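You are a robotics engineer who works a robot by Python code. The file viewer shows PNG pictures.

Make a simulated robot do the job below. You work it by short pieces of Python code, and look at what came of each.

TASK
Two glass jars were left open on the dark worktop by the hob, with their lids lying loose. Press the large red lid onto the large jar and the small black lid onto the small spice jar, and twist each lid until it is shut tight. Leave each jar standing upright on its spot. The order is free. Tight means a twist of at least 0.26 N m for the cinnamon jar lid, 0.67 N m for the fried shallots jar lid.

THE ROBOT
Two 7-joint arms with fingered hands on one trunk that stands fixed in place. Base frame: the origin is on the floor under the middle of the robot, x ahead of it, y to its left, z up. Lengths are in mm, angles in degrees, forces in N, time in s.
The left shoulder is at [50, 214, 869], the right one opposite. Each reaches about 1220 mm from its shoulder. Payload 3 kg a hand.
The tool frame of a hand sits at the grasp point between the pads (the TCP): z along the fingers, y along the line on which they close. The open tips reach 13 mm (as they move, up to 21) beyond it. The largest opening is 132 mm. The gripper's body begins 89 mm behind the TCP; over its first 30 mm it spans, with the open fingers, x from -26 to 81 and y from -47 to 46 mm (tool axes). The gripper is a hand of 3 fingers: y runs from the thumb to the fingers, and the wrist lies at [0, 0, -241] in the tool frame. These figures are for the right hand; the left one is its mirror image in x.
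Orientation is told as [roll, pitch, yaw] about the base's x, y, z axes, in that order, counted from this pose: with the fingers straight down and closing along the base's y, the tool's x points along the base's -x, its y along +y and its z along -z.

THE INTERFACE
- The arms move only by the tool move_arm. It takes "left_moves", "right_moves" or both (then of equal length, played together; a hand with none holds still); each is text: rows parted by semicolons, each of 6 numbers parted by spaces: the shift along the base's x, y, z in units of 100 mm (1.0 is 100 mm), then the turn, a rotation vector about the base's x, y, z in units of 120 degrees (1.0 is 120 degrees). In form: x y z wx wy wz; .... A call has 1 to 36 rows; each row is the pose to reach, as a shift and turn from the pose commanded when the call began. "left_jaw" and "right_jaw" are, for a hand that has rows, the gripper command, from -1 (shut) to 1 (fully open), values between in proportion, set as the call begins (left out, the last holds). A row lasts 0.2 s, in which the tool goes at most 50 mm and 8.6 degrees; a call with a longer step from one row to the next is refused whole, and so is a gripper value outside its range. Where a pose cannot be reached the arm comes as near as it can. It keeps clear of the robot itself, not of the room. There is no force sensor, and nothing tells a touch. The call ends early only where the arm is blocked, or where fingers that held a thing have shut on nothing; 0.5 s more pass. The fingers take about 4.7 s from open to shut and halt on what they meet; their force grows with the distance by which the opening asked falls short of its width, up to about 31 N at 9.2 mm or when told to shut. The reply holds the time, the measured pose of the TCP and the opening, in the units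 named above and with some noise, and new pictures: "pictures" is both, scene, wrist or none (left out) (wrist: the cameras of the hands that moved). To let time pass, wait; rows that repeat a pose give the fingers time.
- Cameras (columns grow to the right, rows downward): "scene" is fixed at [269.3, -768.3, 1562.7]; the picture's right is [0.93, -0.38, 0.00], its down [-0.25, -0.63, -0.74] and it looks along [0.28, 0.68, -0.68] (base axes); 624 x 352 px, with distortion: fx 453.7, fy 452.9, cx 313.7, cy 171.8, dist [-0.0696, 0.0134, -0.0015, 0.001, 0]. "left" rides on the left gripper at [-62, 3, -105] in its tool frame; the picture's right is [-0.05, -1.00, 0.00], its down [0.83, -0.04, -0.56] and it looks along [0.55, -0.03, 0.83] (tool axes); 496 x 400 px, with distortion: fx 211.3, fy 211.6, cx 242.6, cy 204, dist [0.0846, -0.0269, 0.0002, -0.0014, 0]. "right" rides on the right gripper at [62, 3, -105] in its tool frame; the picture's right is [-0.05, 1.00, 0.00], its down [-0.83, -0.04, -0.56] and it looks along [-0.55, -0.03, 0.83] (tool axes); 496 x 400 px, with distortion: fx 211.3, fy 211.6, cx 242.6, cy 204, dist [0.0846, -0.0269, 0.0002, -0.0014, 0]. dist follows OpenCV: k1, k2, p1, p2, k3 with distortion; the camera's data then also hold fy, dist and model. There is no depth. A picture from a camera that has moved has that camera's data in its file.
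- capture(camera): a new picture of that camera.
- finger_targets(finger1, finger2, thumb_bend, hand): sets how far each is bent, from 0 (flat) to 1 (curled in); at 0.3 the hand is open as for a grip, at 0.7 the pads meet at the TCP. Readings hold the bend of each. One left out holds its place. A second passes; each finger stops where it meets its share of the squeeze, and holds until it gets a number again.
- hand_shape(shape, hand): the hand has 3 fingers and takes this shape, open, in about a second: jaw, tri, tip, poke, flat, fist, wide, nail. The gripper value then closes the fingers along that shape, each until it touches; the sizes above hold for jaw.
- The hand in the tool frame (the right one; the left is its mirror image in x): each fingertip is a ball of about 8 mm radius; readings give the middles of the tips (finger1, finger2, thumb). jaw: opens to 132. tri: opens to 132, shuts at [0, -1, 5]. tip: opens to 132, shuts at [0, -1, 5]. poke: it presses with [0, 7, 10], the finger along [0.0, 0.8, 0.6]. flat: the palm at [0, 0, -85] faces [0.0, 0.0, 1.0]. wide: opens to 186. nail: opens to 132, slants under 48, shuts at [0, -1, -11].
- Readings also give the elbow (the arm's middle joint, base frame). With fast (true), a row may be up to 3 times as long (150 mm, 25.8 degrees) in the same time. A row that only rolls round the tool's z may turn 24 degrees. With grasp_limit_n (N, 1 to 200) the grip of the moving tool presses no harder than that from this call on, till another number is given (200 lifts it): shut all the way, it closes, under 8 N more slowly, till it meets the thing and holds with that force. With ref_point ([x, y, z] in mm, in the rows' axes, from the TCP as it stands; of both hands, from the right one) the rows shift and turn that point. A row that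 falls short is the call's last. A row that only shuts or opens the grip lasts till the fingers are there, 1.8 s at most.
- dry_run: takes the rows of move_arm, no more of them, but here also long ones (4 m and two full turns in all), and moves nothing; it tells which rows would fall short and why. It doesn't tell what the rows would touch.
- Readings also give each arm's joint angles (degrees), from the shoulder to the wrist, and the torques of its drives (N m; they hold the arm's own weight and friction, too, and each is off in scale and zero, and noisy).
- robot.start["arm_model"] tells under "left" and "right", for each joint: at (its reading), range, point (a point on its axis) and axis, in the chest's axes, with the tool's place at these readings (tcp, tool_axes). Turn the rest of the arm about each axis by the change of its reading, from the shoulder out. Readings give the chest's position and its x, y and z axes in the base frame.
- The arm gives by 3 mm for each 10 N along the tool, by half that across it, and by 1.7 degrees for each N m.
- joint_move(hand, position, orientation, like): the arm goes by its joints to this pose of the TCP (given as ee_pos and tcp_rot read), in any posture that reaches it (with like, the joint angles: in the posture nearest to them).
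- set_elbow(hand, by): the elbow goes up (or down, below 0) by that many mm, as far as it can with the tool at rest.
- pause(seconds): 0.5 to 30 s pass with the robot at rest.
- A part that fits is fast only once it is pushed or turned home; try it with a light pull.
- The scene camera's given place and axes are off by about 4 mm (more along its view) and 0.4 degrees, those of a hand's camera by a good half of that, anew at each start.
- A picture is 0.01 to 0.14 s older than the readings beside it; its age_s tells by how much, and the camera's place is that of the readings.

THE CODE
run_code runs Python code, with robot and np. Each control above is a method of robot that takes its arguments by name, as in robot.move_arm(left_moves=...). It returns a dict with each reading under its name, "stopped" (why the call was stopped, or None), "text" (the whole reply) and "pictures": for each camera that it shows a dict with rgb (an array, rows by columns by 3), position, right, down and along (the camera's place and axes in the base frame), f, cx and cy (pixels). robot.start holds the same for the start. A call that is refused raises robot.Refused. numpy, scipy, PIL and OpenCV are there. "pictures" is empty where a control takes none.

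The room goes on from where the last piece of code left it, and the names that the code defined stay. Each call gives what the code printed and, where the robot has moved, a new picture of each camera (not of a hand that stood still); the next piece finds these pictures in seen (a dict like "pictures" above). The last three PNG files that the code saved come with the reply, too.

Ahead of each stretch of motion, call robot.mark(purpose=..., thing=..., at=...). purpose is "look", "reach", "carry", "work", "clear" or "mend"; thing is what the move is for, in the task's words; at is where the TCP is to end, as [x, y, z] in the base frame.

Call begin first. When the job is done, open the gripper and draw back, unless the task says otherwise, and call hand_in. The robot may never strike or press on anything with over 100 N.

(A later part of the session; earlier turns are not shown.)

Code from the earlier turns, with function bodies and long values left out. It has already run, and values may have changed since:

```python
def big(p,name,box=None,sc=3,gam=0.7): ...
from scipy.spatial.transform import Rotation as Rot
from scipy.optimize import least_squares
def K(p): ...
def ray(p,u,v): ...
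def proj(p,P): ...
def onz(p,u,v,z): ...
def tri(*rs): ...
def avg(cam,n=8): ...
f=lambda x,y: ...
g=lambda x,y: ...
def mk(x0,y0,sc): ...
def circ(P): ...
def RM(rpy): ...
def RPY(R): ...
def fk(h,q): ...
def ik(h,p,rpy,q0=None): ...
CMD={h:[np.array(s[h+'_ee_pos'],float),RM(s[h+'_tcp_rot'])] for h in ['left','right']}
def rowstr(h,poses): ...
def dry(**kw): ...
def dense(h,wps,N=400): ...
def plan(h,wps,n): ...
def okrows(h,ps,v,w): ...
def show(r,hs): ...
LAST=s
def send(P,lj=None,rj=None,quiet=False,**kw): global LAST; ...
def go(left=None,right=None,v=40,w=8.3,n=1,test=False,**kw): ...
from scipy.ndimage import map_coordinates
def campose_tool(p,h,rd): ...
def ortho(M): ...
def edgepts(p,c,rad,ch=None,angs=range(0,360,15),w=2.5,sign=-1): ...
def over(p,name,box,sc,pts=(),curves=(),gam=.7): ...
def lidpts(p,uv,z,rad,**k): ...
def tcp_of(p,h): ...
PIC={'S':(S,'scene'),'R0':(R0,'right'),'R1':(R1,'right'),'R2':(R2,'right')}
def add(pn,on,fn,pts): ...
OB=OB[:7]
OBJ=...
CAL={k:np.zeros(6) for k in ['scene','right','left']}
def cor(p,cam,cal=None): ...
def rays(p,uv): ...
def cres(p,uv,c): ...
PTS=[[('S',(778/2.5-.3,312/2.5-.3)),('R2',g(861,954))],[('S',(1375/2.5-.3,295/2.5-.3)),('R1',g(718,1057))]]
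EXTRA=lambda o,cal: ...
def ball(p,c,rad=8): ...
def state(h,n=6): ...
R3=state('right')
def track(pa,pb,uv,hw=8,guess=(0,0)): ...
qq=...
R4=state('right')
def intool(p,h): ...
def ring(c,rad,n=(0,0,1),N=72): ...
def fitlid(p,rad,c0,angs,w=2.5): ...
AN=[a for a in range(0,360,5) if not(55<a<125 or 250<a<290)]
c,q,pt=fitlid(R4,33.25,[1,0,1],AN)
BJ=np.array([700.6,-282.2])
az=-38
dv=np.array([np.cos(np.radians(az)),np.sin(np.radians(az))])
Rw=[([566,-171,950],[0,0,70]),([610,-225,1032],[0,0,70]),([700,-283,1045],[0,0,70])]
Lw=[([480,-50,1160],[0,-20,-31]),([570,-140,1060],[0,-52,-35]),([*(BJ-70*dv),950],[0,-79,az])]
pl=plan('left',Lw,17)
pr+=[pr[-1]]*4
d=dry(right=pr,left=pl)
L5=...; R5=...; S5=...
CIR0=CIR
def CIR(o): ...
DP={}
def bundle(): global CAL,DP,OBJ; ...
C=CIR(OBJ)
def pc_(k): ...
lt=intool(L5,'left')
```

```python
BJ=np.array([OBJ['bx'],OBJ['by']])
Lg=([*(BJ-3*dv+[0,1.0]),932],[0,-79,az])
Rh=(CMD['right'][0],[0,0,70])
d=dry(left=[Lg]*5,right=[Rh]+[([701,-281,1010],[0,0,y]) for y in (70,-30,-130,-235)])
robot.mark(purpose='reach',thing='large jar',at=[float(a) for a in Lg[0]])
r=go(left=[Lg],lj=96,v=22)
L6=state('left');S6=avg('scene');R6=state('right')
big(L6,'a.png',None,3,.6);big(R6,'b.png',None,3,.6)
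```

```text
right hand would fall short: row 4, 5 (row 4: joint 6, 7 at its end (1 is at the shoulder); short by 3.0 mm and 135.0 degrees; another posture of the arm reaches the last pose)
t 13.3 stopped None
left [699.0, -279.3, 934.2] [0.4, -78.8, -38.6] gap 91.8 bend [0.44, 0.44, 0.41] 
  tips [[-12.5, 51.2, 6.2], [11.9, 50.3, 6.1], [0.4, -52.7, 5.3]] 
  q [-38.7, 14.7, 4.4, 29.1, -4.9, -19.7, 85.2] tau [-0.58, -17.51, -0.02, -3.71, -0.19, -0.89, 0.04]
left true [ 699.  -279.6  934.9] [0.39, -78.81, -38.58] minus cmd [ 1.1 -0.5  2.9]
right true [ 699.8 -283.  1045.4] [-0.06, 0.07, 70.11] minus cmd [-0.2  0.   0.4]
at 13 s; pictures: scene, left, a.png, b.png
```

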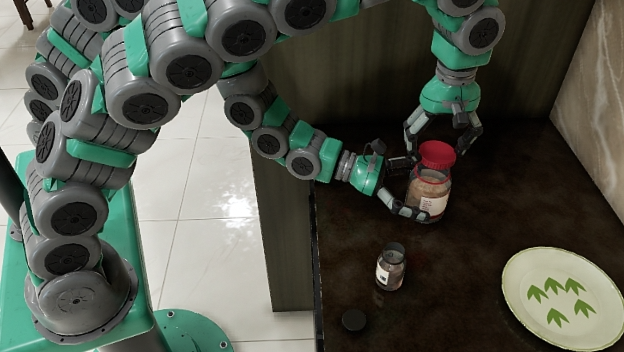

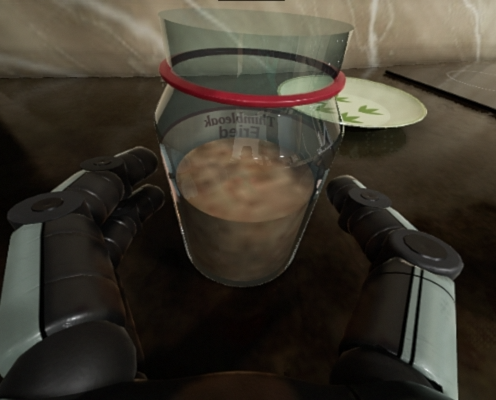

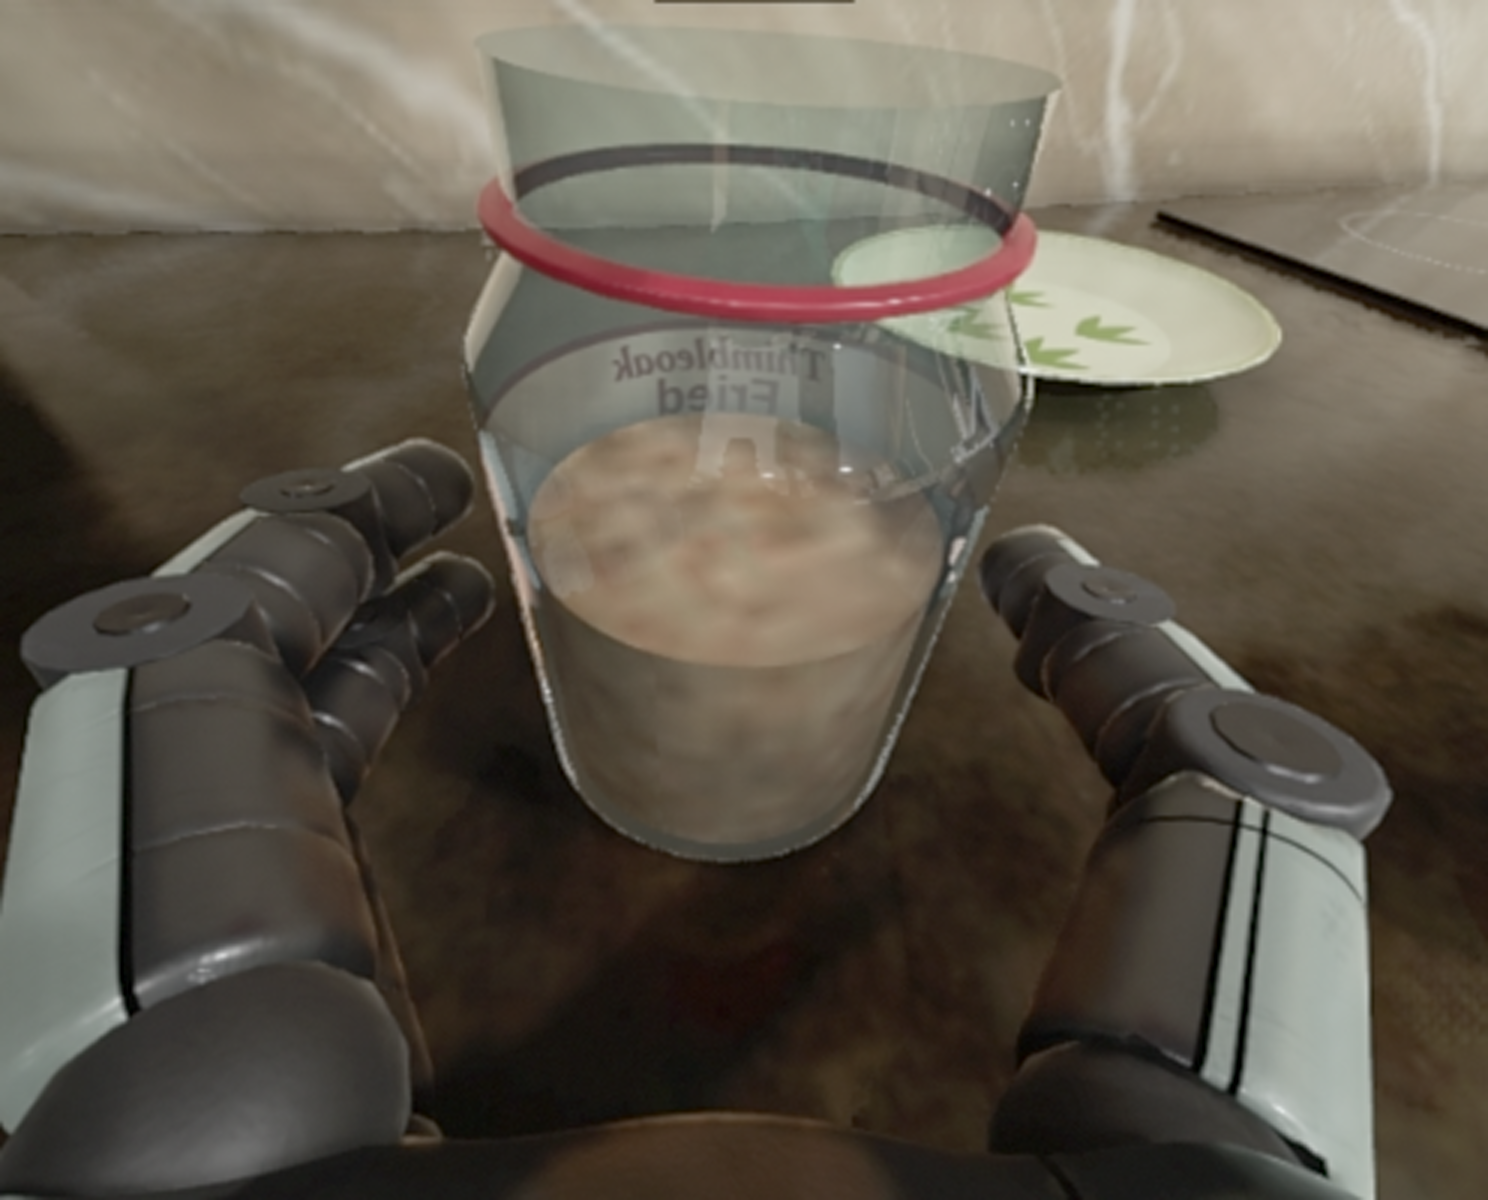

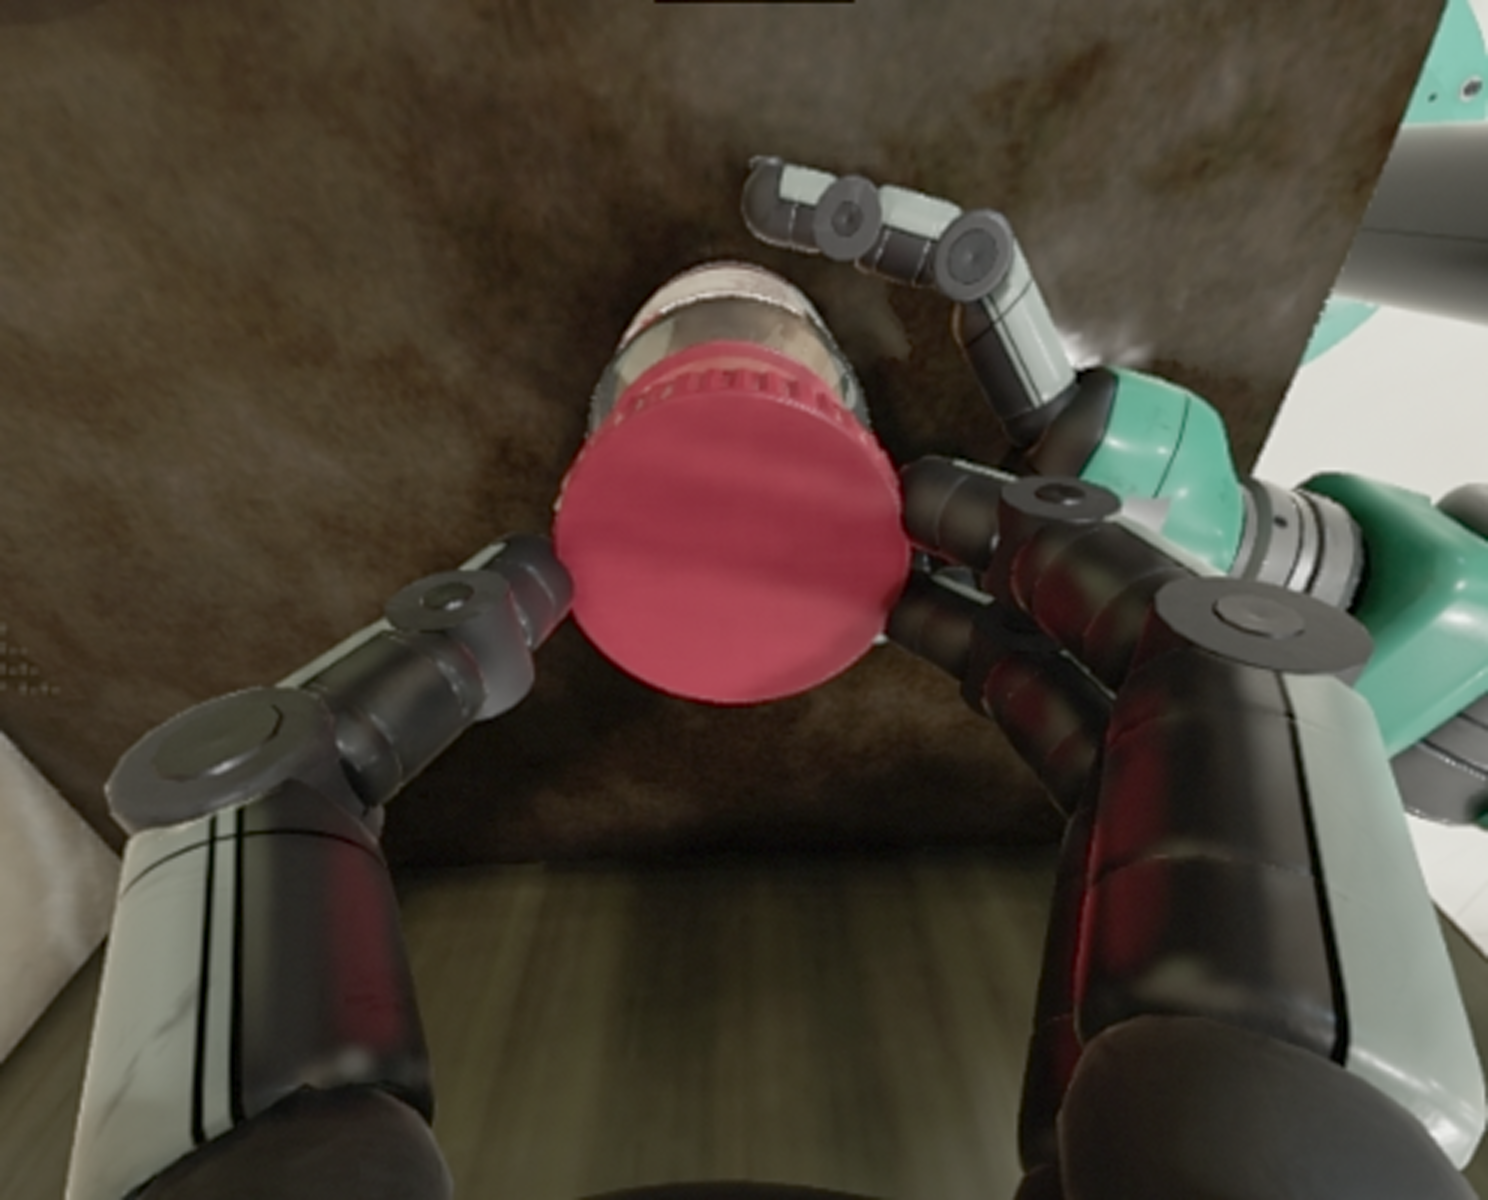

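```python
robot.mark(purpose='reach',thing='large jar',at=[float(a) for a in Lg[0]])
r=send({'left':[tuple(CMD['left'])]},lj=0,grasp_limit_n=30)
L7=state('left');S7=avg('scene');R7=state('right')
big(L7,'a.png',None,3,.6)
with np.printoptions(precision=2):
    print('ring L',track(L6,L7,(163,70),6),track(L6,L7,(342,80),6),track(L6,L7,(240,125),10),'S',track(S6,S7,(427,205),8),track(S6,S7,(424,180),5),'R',track(R6,R7,(240,110),8))
```

```text
t 14.9 stopped None
left [699.3, -279.5, 934.1] [0.4, -78.8, -38.6] gap 68.5 bend [0.5, 0.5, 0.49] 
  tips [[-12.7, 41.7, 4.6], [12.4, 42.1, 4.6], [0.0, -44.7, 4.1]] 
  q [-38.7, 14.7, 4.4, 29.1, -4.9, -19.7, 85.2] tau [-0.41, -18.57, -1.32, -3.01, -0.57, -0.89, 0.15]
left true [ 699.3 -279.8  934.8] [0.35, -78.82, -38.56] minus cmd [ 1.4 -0.6  2.8]
right true [ 699.8 -283.1 1045.4] [-0.05, 0.07, 70.11] minus cmd [-0.2 -0.1  0.4]
ring L [0.56 0.02 1.01 1.  ] [1.11 0.32 1.   1.01] [0.16 0.3  1.03 1.  ] S [0.48 0.36 0.98 1.06] [-0.3   0.04  1.    0.97] R [ 0.19 -0.13  1.02  1.  ]
at 15 s; pictures: scene, left, a.png
```

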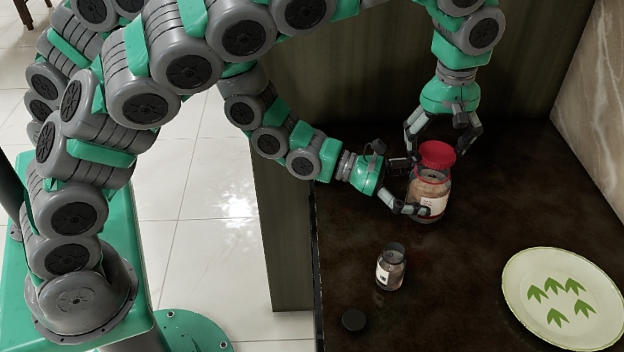

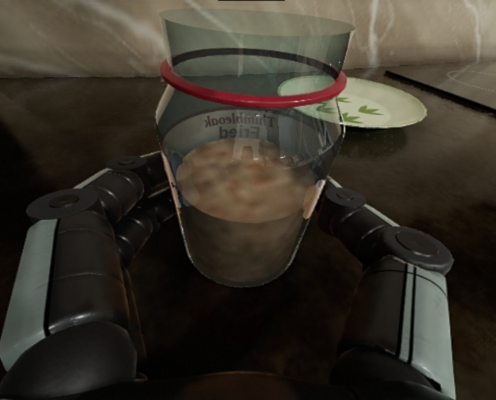

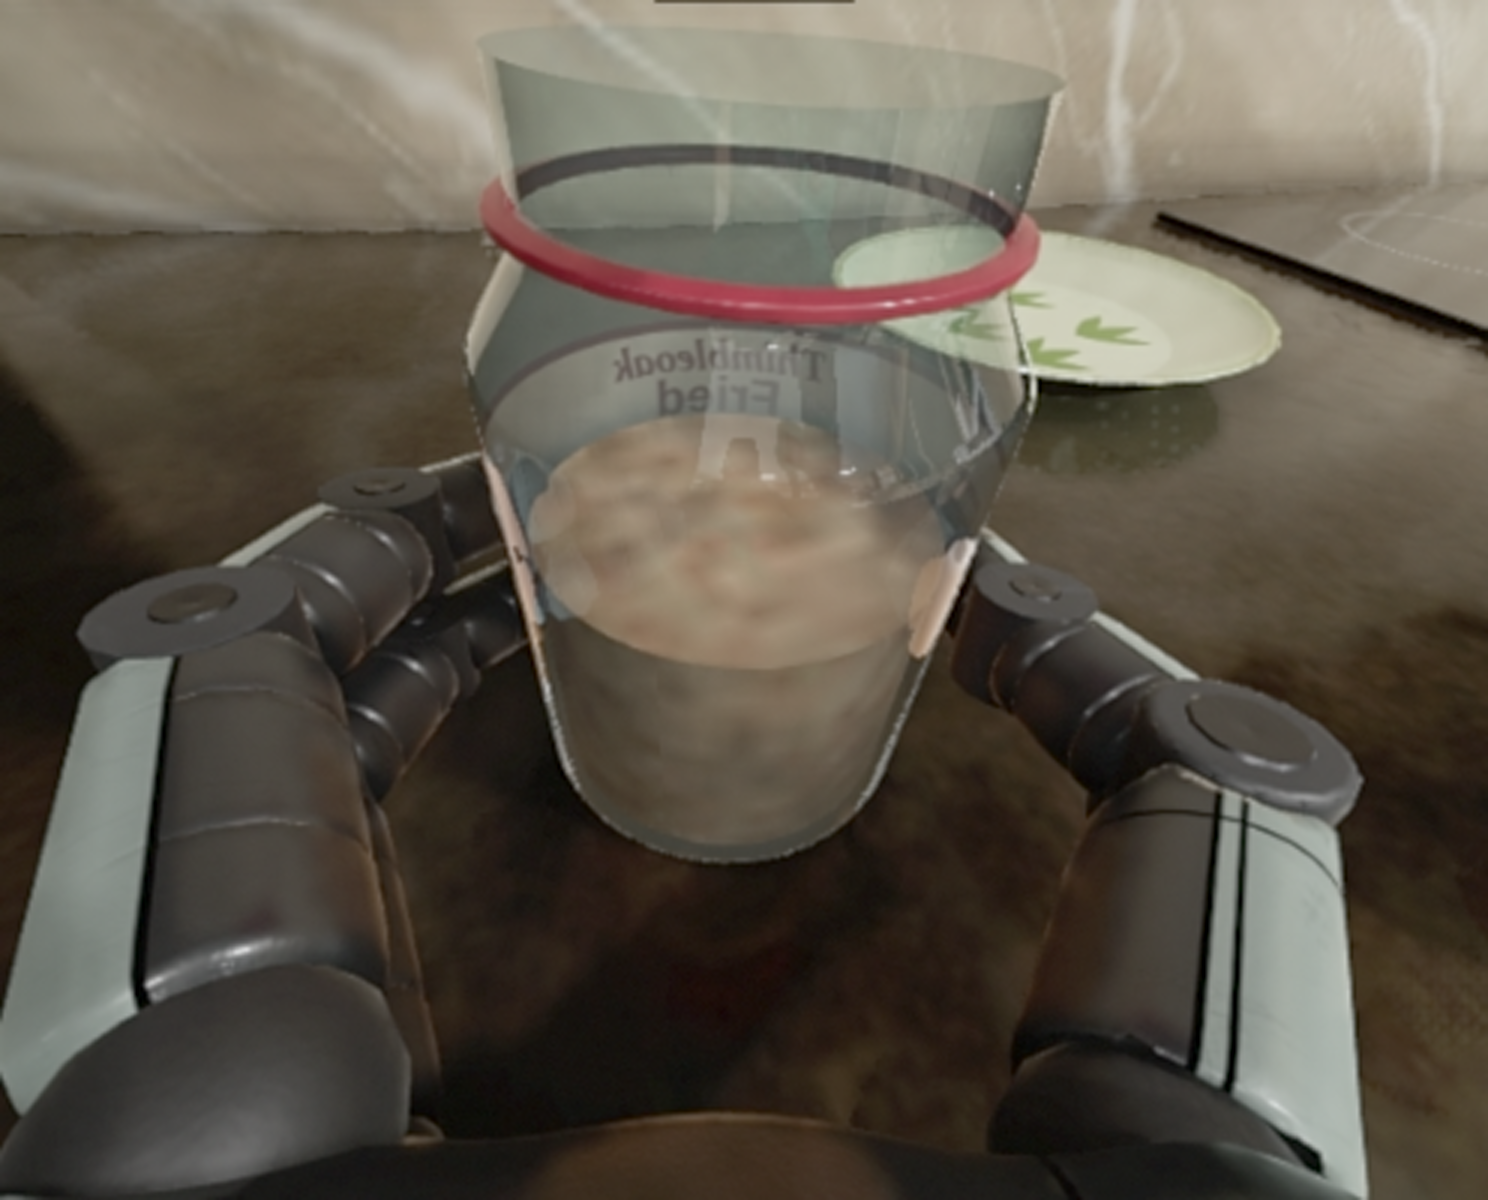

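```python
robot.mark(purpose='carry',thing='large red lid',at=[701,-281,1014])
r=go(right=[([701.1,-281.1,1024.5],[0,0,70])],v=9)
R8=state('right');L8=state('left');S8=avg('scene')
big(L8,'a.png',(130,0,390,130),6,.7);big(S8,'b.png',(395,125,480,215),11,.6);big(R8,'c.png',(160,70,330,245),6,.6)
```

```text
t 15.8 stopped None
right [703.2, -279.9, 1023.9] [0.1, 0.0, 70.2] gap 57.4 bend [0.52, 0.53, 0.53] 
  tips [[11.8, 36.6, 5.2], [-11.9, 37.7, 4.7], [0.1, -37.7, 3.7]] 
  q [-10.4, 13.9, 10.4, 10.3, -15.5, 31.6, -165.4] tau [0.16, -15.16, -5.09, -6.32, 0.02, 0.01, 0.03]
right true [ 701.8 -280.4 1024.2] [0.12, 0.1, 70.21] minus cmd [ 0.7  0.7 -0.3]
left true [ 699.4 -279.8  934.8] [0.34, -78.82, -38.55] minus cmd [ 1.5 -0.7  2.8]
at 16 s; pictures: scene, right, a.png, b.png, c.png
```

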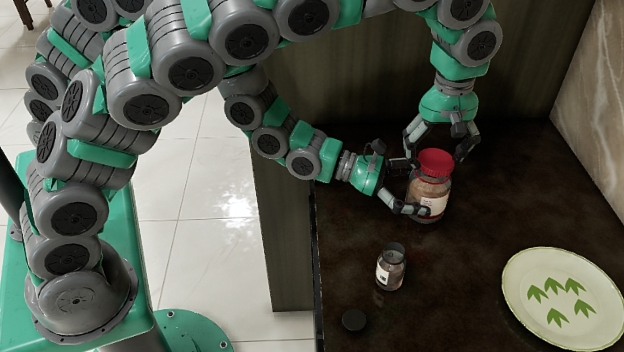

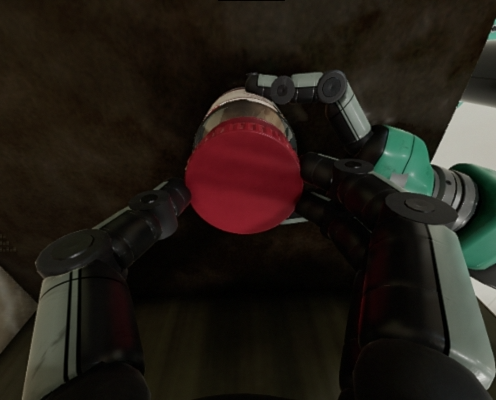

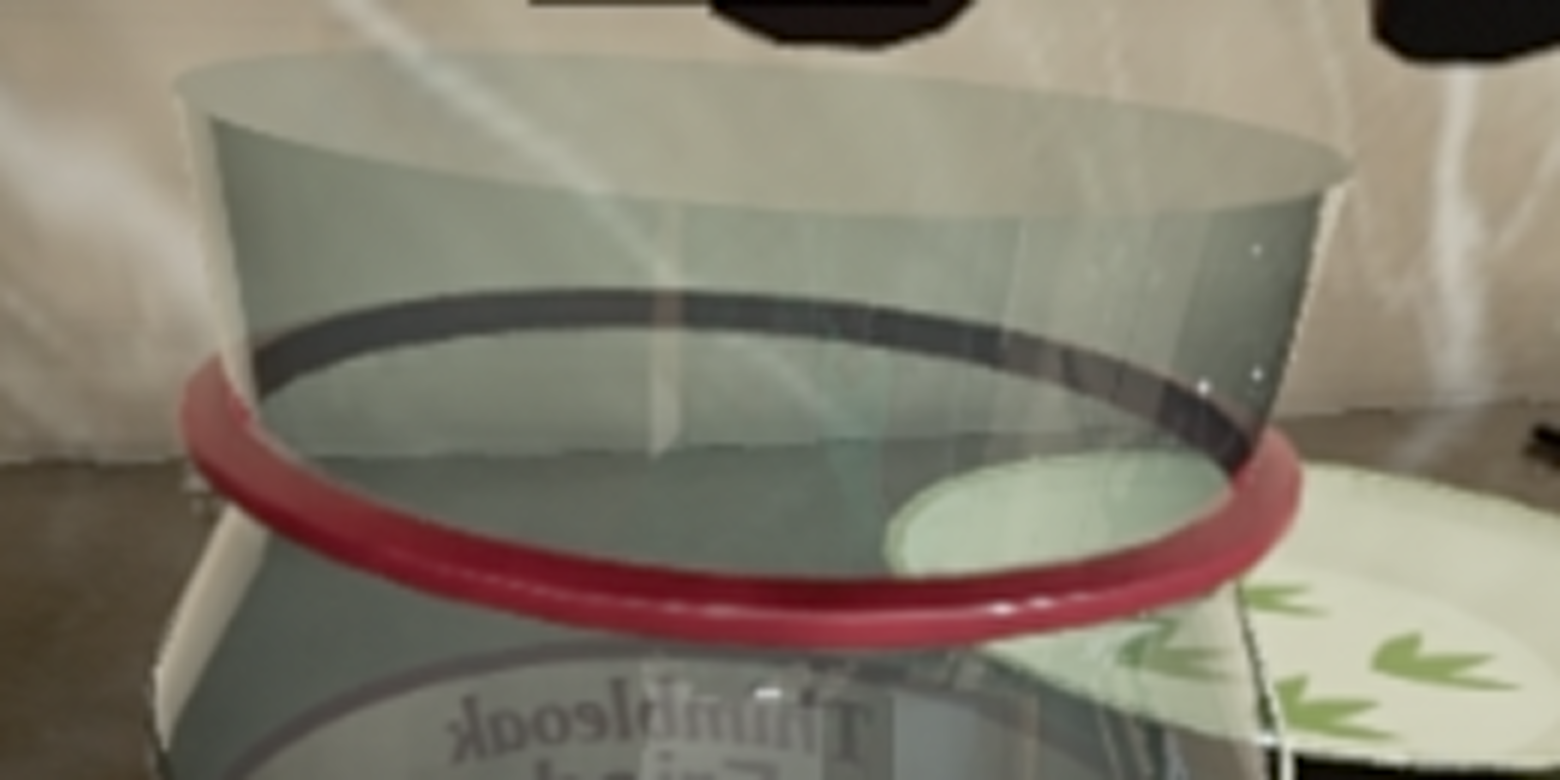

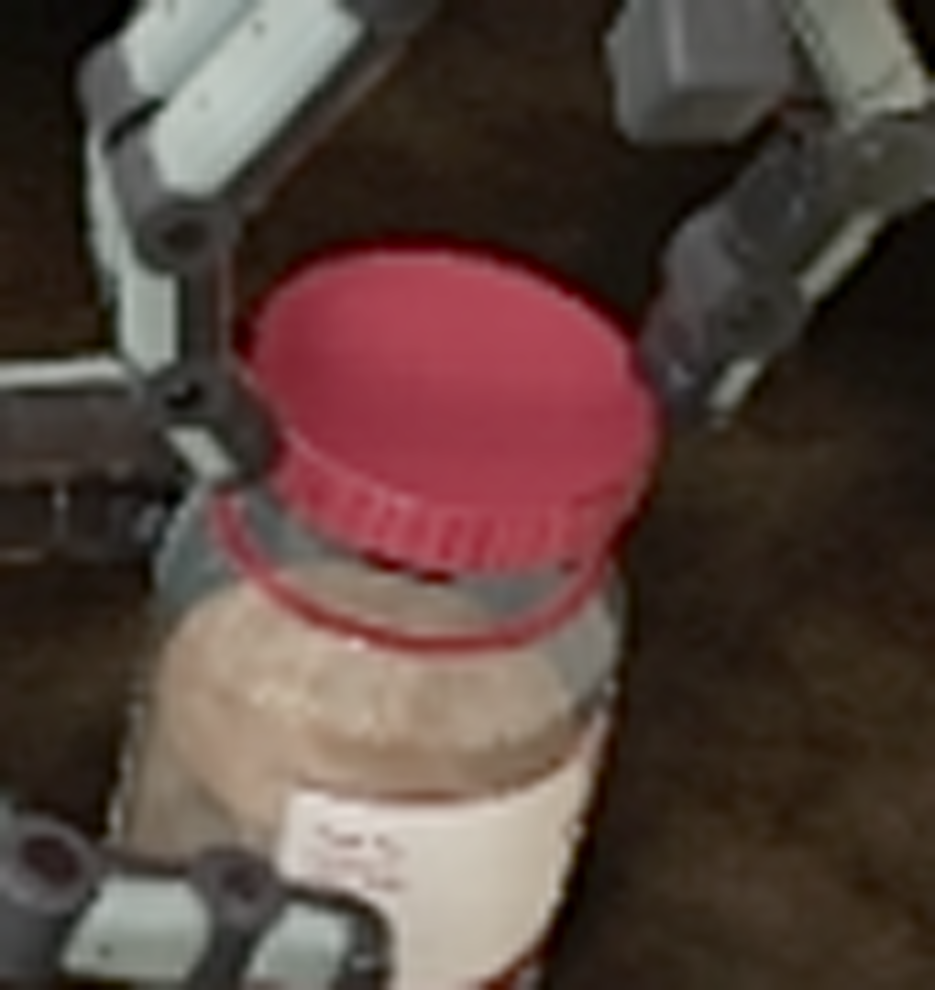

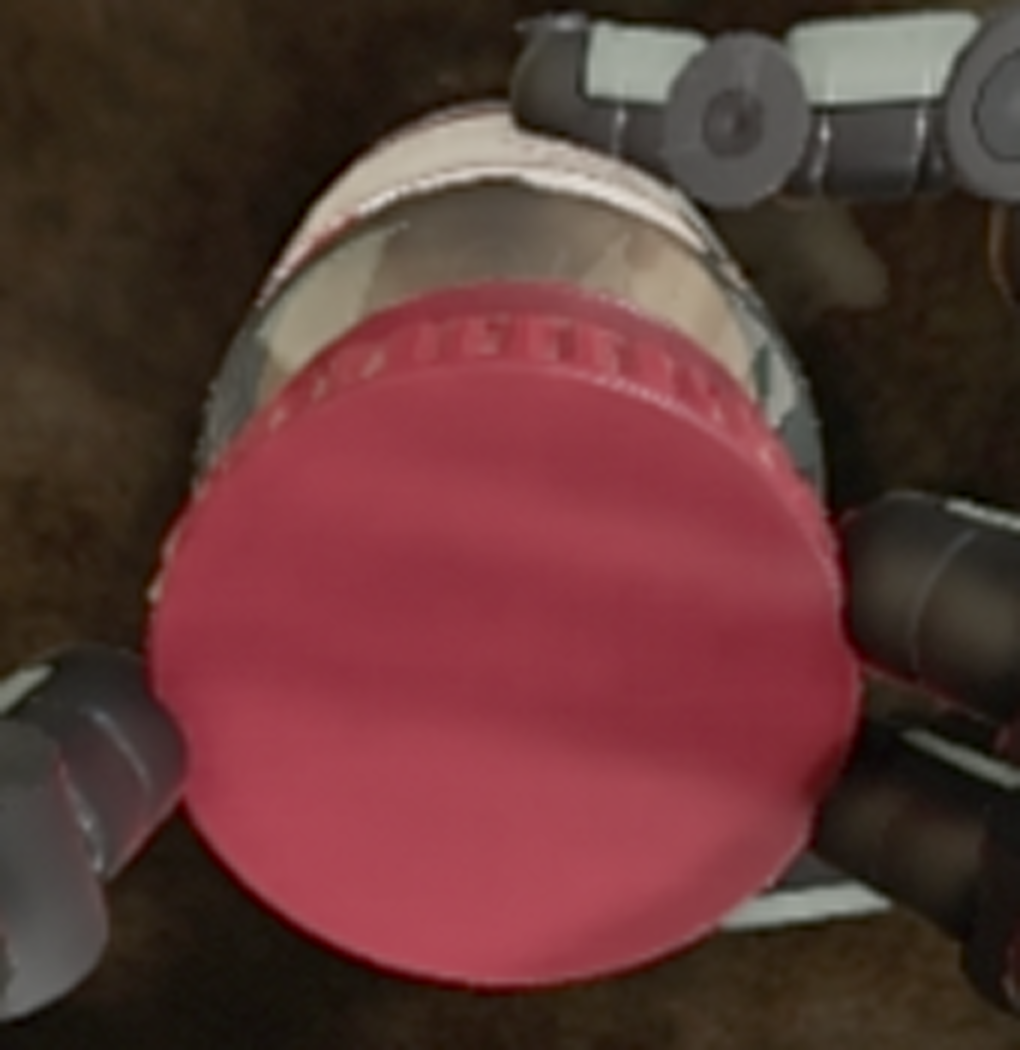

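```python
PIC.update(L8=(L8,'left'),R8=(R8,'right'),S8=(S8,'scene'))
la=mk(130,0,6);sa=mk(395,125,11);ra=mk(160,70,6)
add('L8','bigtop2',la,[(176,85),(230,63),(330,52),(500,49),(700,54),(900,70),(1100,100),(1270,135),(1353,168),(1300,196),(1200,208),(1000,215),(800,209),(600,193),(400,162),(260,130)])
add('L8','bigring2',la,[(180,420),(1304,480),(800,625),(500,585),(1100,597),(650,297),(950,325)])
add('R8','bigring2',ra,[(350,330),(420,293),(510,278),(600,292),(690,335),(745,390)])
add('S8','bigring2',sa,[(208,510),(245,575),(320,632),(430,657),(530,640),(598,585)])
add('S8','held2',sa,[(247,345),(290,280),(400,248),(520,268),(610,335),(657,420),(620,478),(520,508),(400,490),(310,440)])
add('R8','held2',ra,[(152,640),(185,530),(250,450),(350,392),(500,361),(650,385),(760,455),(825,545),(860,690),(770,890),(650,960),(500,985),(350,955),(240,880)])
OBJ.update(b2x=700.1,b2y=-282.2,h2x=700,h2y=-282,h2z=1025)
CIR1=CIR
def CIR(o): return dict(CIR1(o),held2=(o['h2x'],o['h2y'],o['h2z'],o['redr']),bigring2=(o['b2x'],o['b2y'],o['bzr'],o['brr']),bigtop2=(o['b2x'],o['b2y'],o['bzt'],o['brt']))
EXTRA=lambda o,cal:[np.array([o['b2x']-o['bx']+.15,o['b2y']-o['by']+.3])/.3]
bundle();C=CIR(OBJ)
tp,tR=tcp_of(R8,'right')
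over(L8,'a.png',(130,0,420,130),5,[],[proj(pc_('L8'),ring(C[k][:3],C[k][3])) for k in ['bigtop2']]+[proj(pc_('L8'),ring(np.array(C['held2'][:3])-[0,0,12.5],33.5))]+[ball(pc_('L8'),tp+DP['R8']+tR@np.array(t)) for t in LAST['right_fingertips']])
over(S8,'b.png',(395,125,480,215),11,[],[proj(pc_('S8'),ring(C[k][:3],C[k][3])) for k in ['held2','bigring2']]+[proj(pc_('S8'),ring(np.array(C['held2'][:3])-[0,0,12.5],33.5))])
```

```text
cost 73.46669365201714 511
{'scene': [1.05, 0.14, 1.96, -0.22, -0.19, 0.2], 'right': [0.61, -0.08, 0.06, -0.04, -0.15, 0.23], 'left': [0.4, -0.14, -0.54, 0.11, -0.15, -0.05]} {'R0': array([0.2, 0.1, 0.1]), 'R1': array([-0.1,  0.1, -0.1]), 'R2': array([-0.1,  0.1,  0.5]), 'L5': array([ 0. , -0.2, -0.4]), 'R5': array([ 0.3,  0.6, -1. ]), 'R3': array([-0.5,  0.1, -0.8]), 'L8': array([-0.1,  0.1,  0.6]), 'R8': array([ 0.2, -0.9,  1.4])}
redx 564.9±0.8, redy -168.8±0.8, redz 902.8±1.6, redr 33.0±0.2, redr2 33.4±0.4, blkx 463.9±0.9, blky -451.8±1.0, blkz 902.7±1.6, blkr 19.3±0.1, zt 890.1±1.6, bx 700.0±1.0, by -281.8±0.9, bzr 995.8±1.4, brr 33.3±0.2, bzt 1009.3±1.4, brt 30.2±0.2, brb 39.3±0.5, sx 556.1±0.9, sy -400.7±0.9, szt 976.4±1.4, srt 16.7±0.2, szr 962.2±1.6, srr 18.7±0.3, srb 23.7±0.4, hx 698.5±1.0, hy -284.1±1.0, hz 1045.0±1.5, b2x 699.9±1.0, b2y -282.0±0.9, h2x 700.6±1.0, h2y -282.9±1.0, h2z 1026.4±1.6
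at 16 s; pictures: a.png, b.png
```

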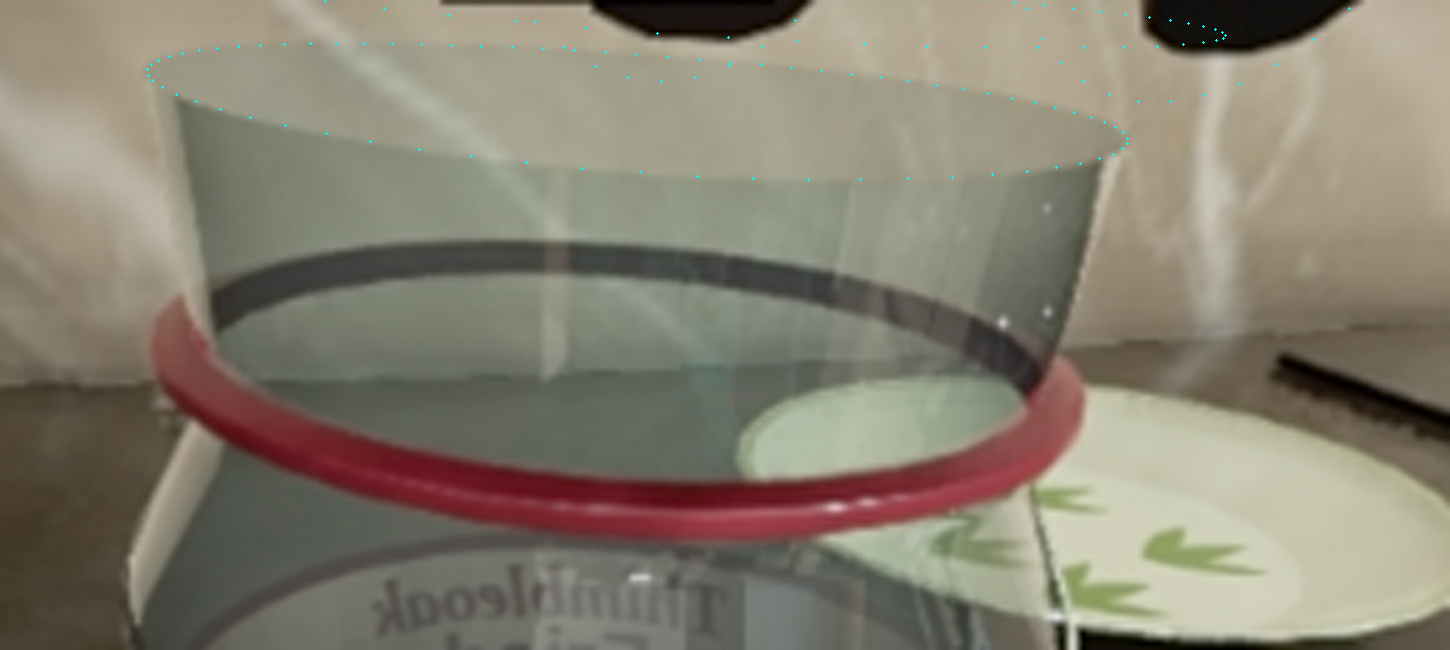

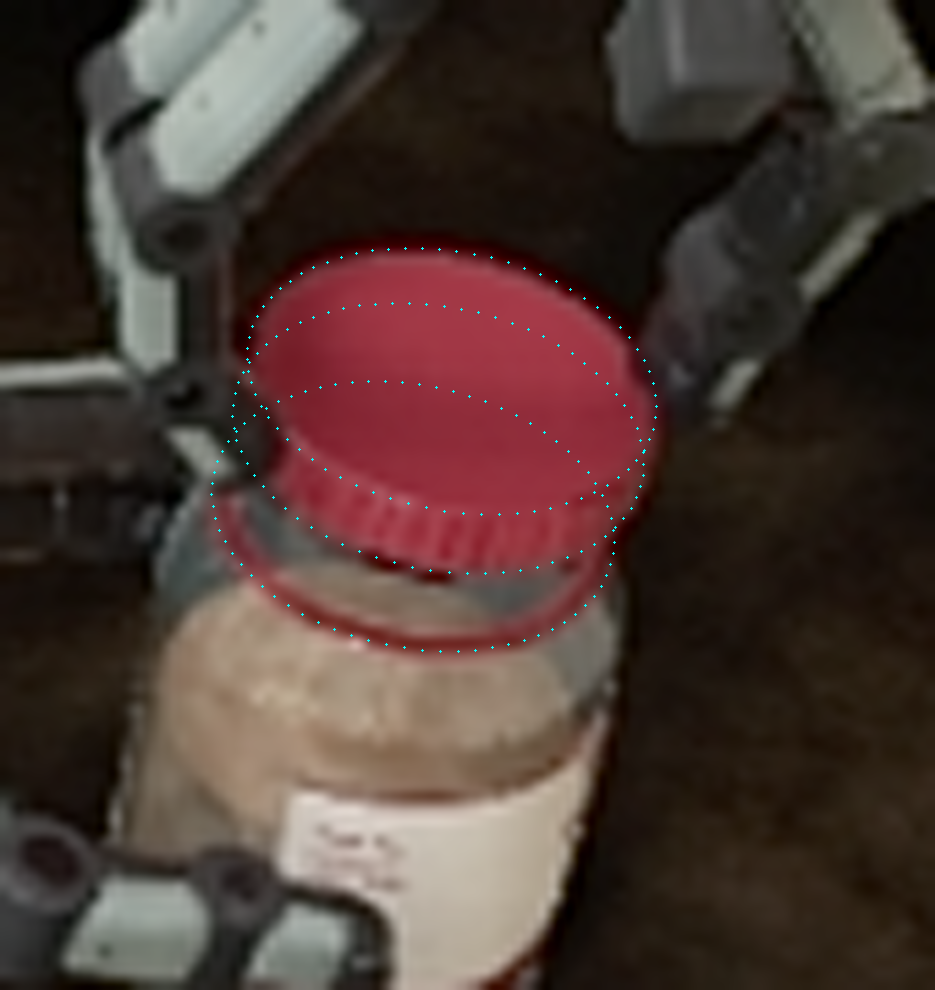

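```python
r=go(right=[([700.8,-279.9,1018.8],[0,0,70])],v=4)
R9=state('right');L9=state('left');S9=avg('scene')
over(L9,'a.png',(130,0,420,130),5,[],[proj(pc_('L8'),ring([OBJ['b2x'],OBJ['b2y'],z],33.5)) for z in [1010]])
big(L9,'b.png',(130,0,420,130),5,.5)
```

```text
t 16.5 stopped None
right [700.8, -280.0, 1018.6] [-0.1, 0.0, 70.2] gap 57.4 bend [0.52, 0.53, 0.53] 
  tips [[11.8, 36.6, 5.2], [-11.9, 37.7, 4.7], [0.1, -37.7, 3.7]] 
  q [-10.2, 13.8, 10.5, 10.8, -15.7, 31.1, -165.1] tau [0.13, -14.89, -5.11, -5.57, 0.09, -0.03, 0.0]
right true [ 700.7 -280.3 1018.1] [-0.06, -0.02, 70.14] minus cmd [-0.1 -0.4 -0.7]
left true [ 699.4 -279.8  934.8] [0.31, -78.82, -38.52] minus cmd [ 1.5 -0.7  2.8]
at 17 s; pictures: scene, right, a.png, b.png
```

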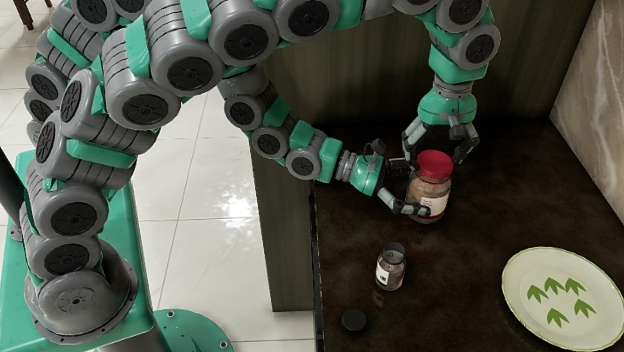

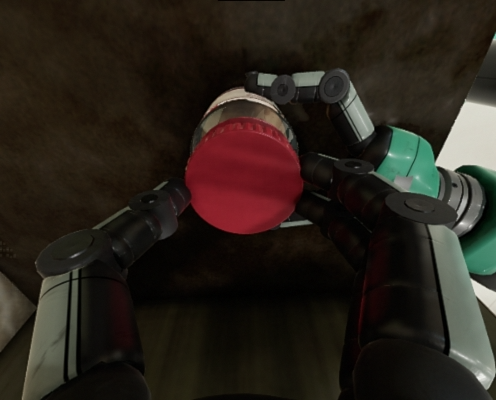

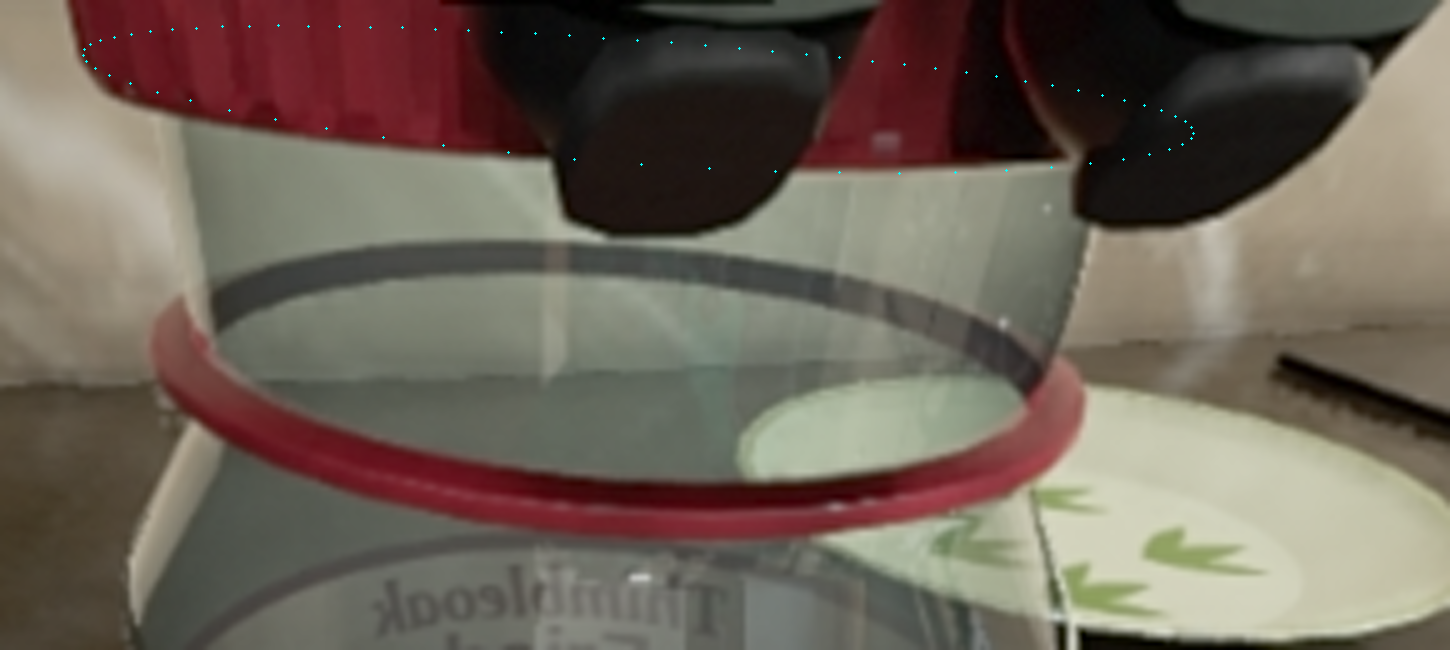

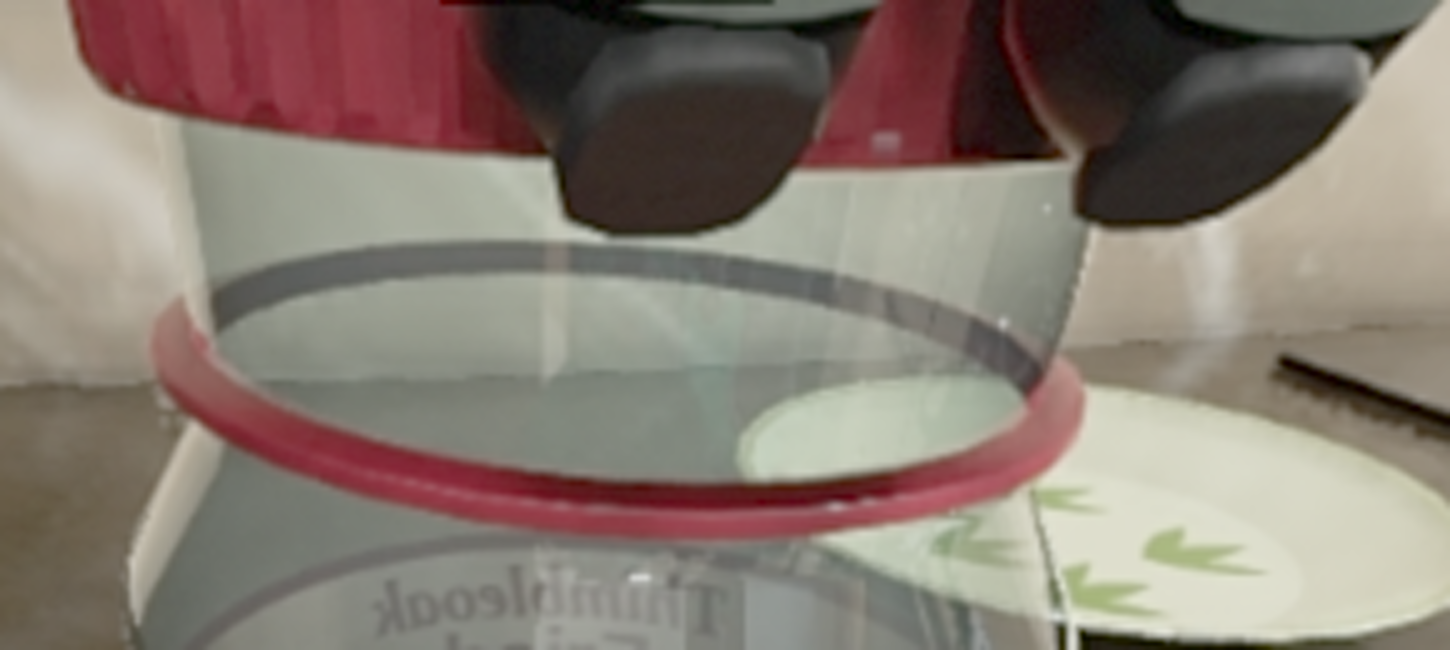

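```python
def lidz(p,ref,cxy,rad,cols,zhi,zlo,fn):
    out=[];im=p['rgb'].astype(float)
    for u in cols:
        col=fn(im[:,u-2:u+3].mean(1));vs=np.arange(3,140,.25);zs=[]
        d=rays(ref,np.c_[np.full(len(vs),u),vs]);o=ref['position'];a=(d[:,:2]**2).sum(1);b=d[:,:2]@(o[:2]-cxy);c=((o[:2]-cxy)**2).sum()-rad**2
        t=(-b-np.sqrt(np.maximum(b*b-a*c,0)))/a;zs=o[2]+t*d[:,2];gr=np.gradient(map_coordinates(col,[vs],order=3));gr[(zs>zhi)|(zs<zlo)]=-1e9
        out.append(round(float(zs[np.argmax(gr)]),2))
    return out
BJ=np.array([OBJ['b2x'],OBJ['b2y']]);REF=pc_('L8')
bz=lambda p:lidz(p,REF,BJ,33.3,[185,210,235,260,285,305,325],1013,997.5,lambda c:c[:,1])
print(bz(L9))
robot.mark(purpose='work',thing='large red lid',at=[701,-280,1010])
r=go(right=[([700.8,-280.1,1011],[0,0,70])],v=3)
R10=state('right');L10=state('left');print(bz(L10))
big(L10,'b.png',(130,0,420,130),5,.5)
```

```text
[1009.44, 1009.64, 1009.81, 1007.51, 1005.55, 1010.04, 1010.06]
t 17.6 stopped None
right [702.6, -278.9, 1013.3] [-0.5, 0.0, 70.3] gap 57.4 bend [0.52, 0.52, 0.53] 
  tips [[12.2, 38.6, 4.6], [-11.9, 37.7, 4.7], [-0.2, -36.5, 3.8]] 
  q [-10.1, 13.7, 10.5, 11.2, -15.8, 30.5, -164.8] tau [0.41, -6.75, -3.94, 3.05, 0.17, 0.05, 0.02]
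right true [ 702.2 -279.4 1012.4] [-0.46, 0.04, 70.33] minus cmd [1.4 0.7 1.4]
left true [ 699.4 -279.7  934.8] [0.01, -78.81, -38.19] minus cmd [ 1.5 -0.6  2.8]
[1002.91, 1003.18, 1002.27, 999.84, 1001.14, 1003.21, 1001.6]
at 18 s; pictures: scene, right, b.png
```

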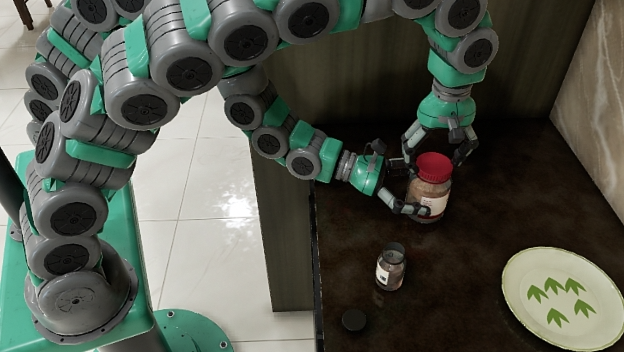

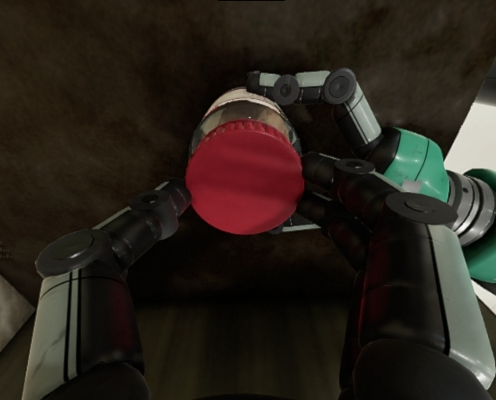

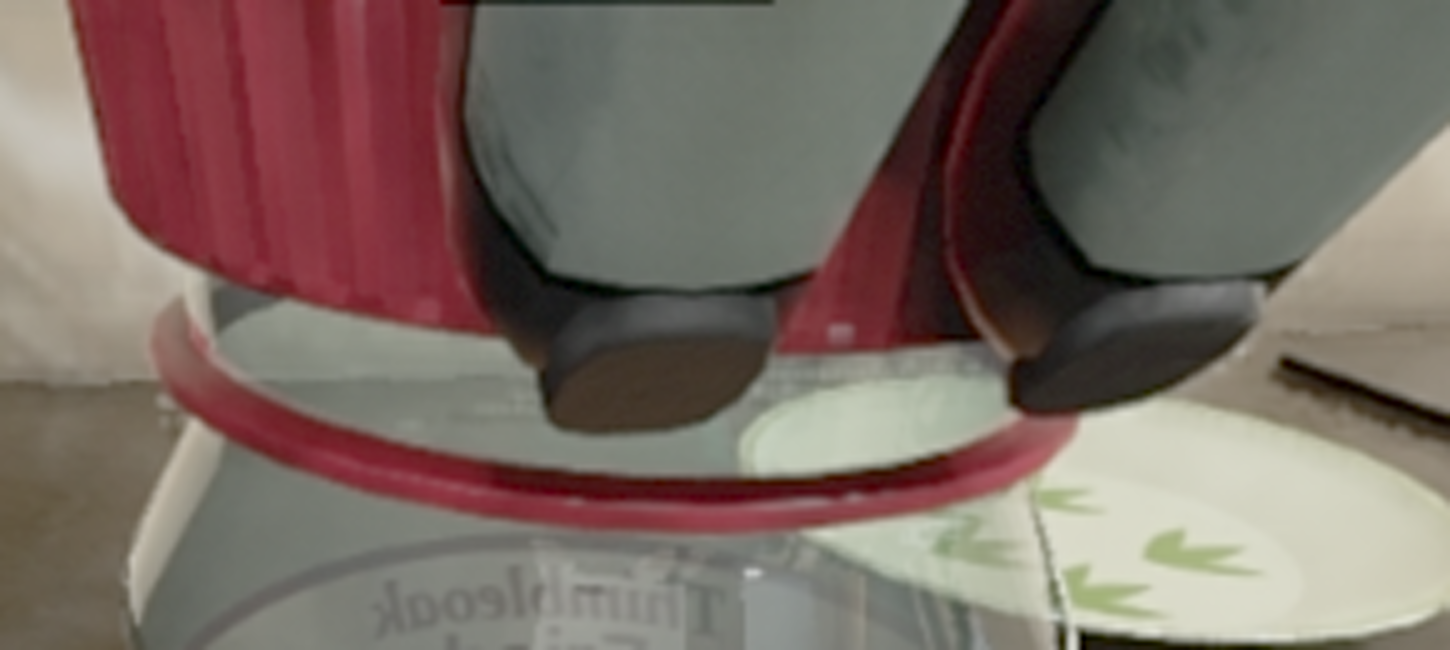

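```python
def twistplan(ang,dz,axis,step=12,dxy=(0,0)):
    n=max(1,int(np.ceil(abs(ang)/step)));p0,R_=CMD['right'];ax=np.r_[axis,p0[2]];out=[]
    for i in range(1,n+1):
        Q=Rot.from_euler('z',-ang*i/n,degrees=True).as_matrix()
        out.append((ax+Q@(p0-ax)+np.r_[dxy,dz]*i/n,Q@R_))
    return out
TW=0
def twist(ang,dz,step=12,dxy=(0,0),**kw):
    global TW,AX
    try: r=send({'right':twistplan(ang,dz,AX,step,dxy)},quiet=True,**kw)
    except robot.Refused as e:
        print('refused',e);r=send({'right':twistplan(ang,dz,AX,8.4,dxy)},quiet=True,**kw)
    TW+=ang;AX=AX+np.array(dxy)
    lag=np.degrees(Rot.from_matrix(RM(r['right_tcp_rot'])@CMD['right'][1].T).as_rotvec())
    print('TW',TW,'lag',lag.round(2).tolist(),'dp',np.array(r['right_ee_pos'])-CMD['right'][0],'tau',r['right_joint torques'],'q7',r['right_joint angles'][6],'gap',r['right_finger_gap'],'\n   tips',r['right_fingertips'],'Ltau',r['left_joint torques'])
    return r
AX=CMD['right'][0][:2]+[-0.3,-1.1]
dry(right=twistplan(175,-1,AX))
robot.mark(purpose='work',thing='large red lid',at=[700,-282,1008])
r=twist(120,-0.8,grasp_limit_n=30)
L11=state('left');print(bz(L11));big(L11,'b.png',(100,0,420,200),4,.5)
```

```text
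every row is in reach
TW 120 lag [-0.13, 0.15, 0.6] dp [-1.8  0.8  2.9] tau [-1.76, -11.73, -6.31, -8.36, 1.37, -3.29, -0.09] q7 -45.5 gap 57.2 
   tips [[12.0, 37.1, 4.9], [-12.0, 35.9, 4.4], [-0.2, -37.8, 3.6]] Ltau [-2.6, -17.78, -2.87, -1.62, -1.15, -0.5, 0.03]
left true [ 700.  -278.5  934.5] [-0.37, -78.89, -37.93] minus cmd [2.1 0.6 2.5]
[1001.75, 1001.72, 1001.69, 1001.78, 1001.84, 1001.75, 1001.6]
at 20 s; pictures: scene, right, b.png
```

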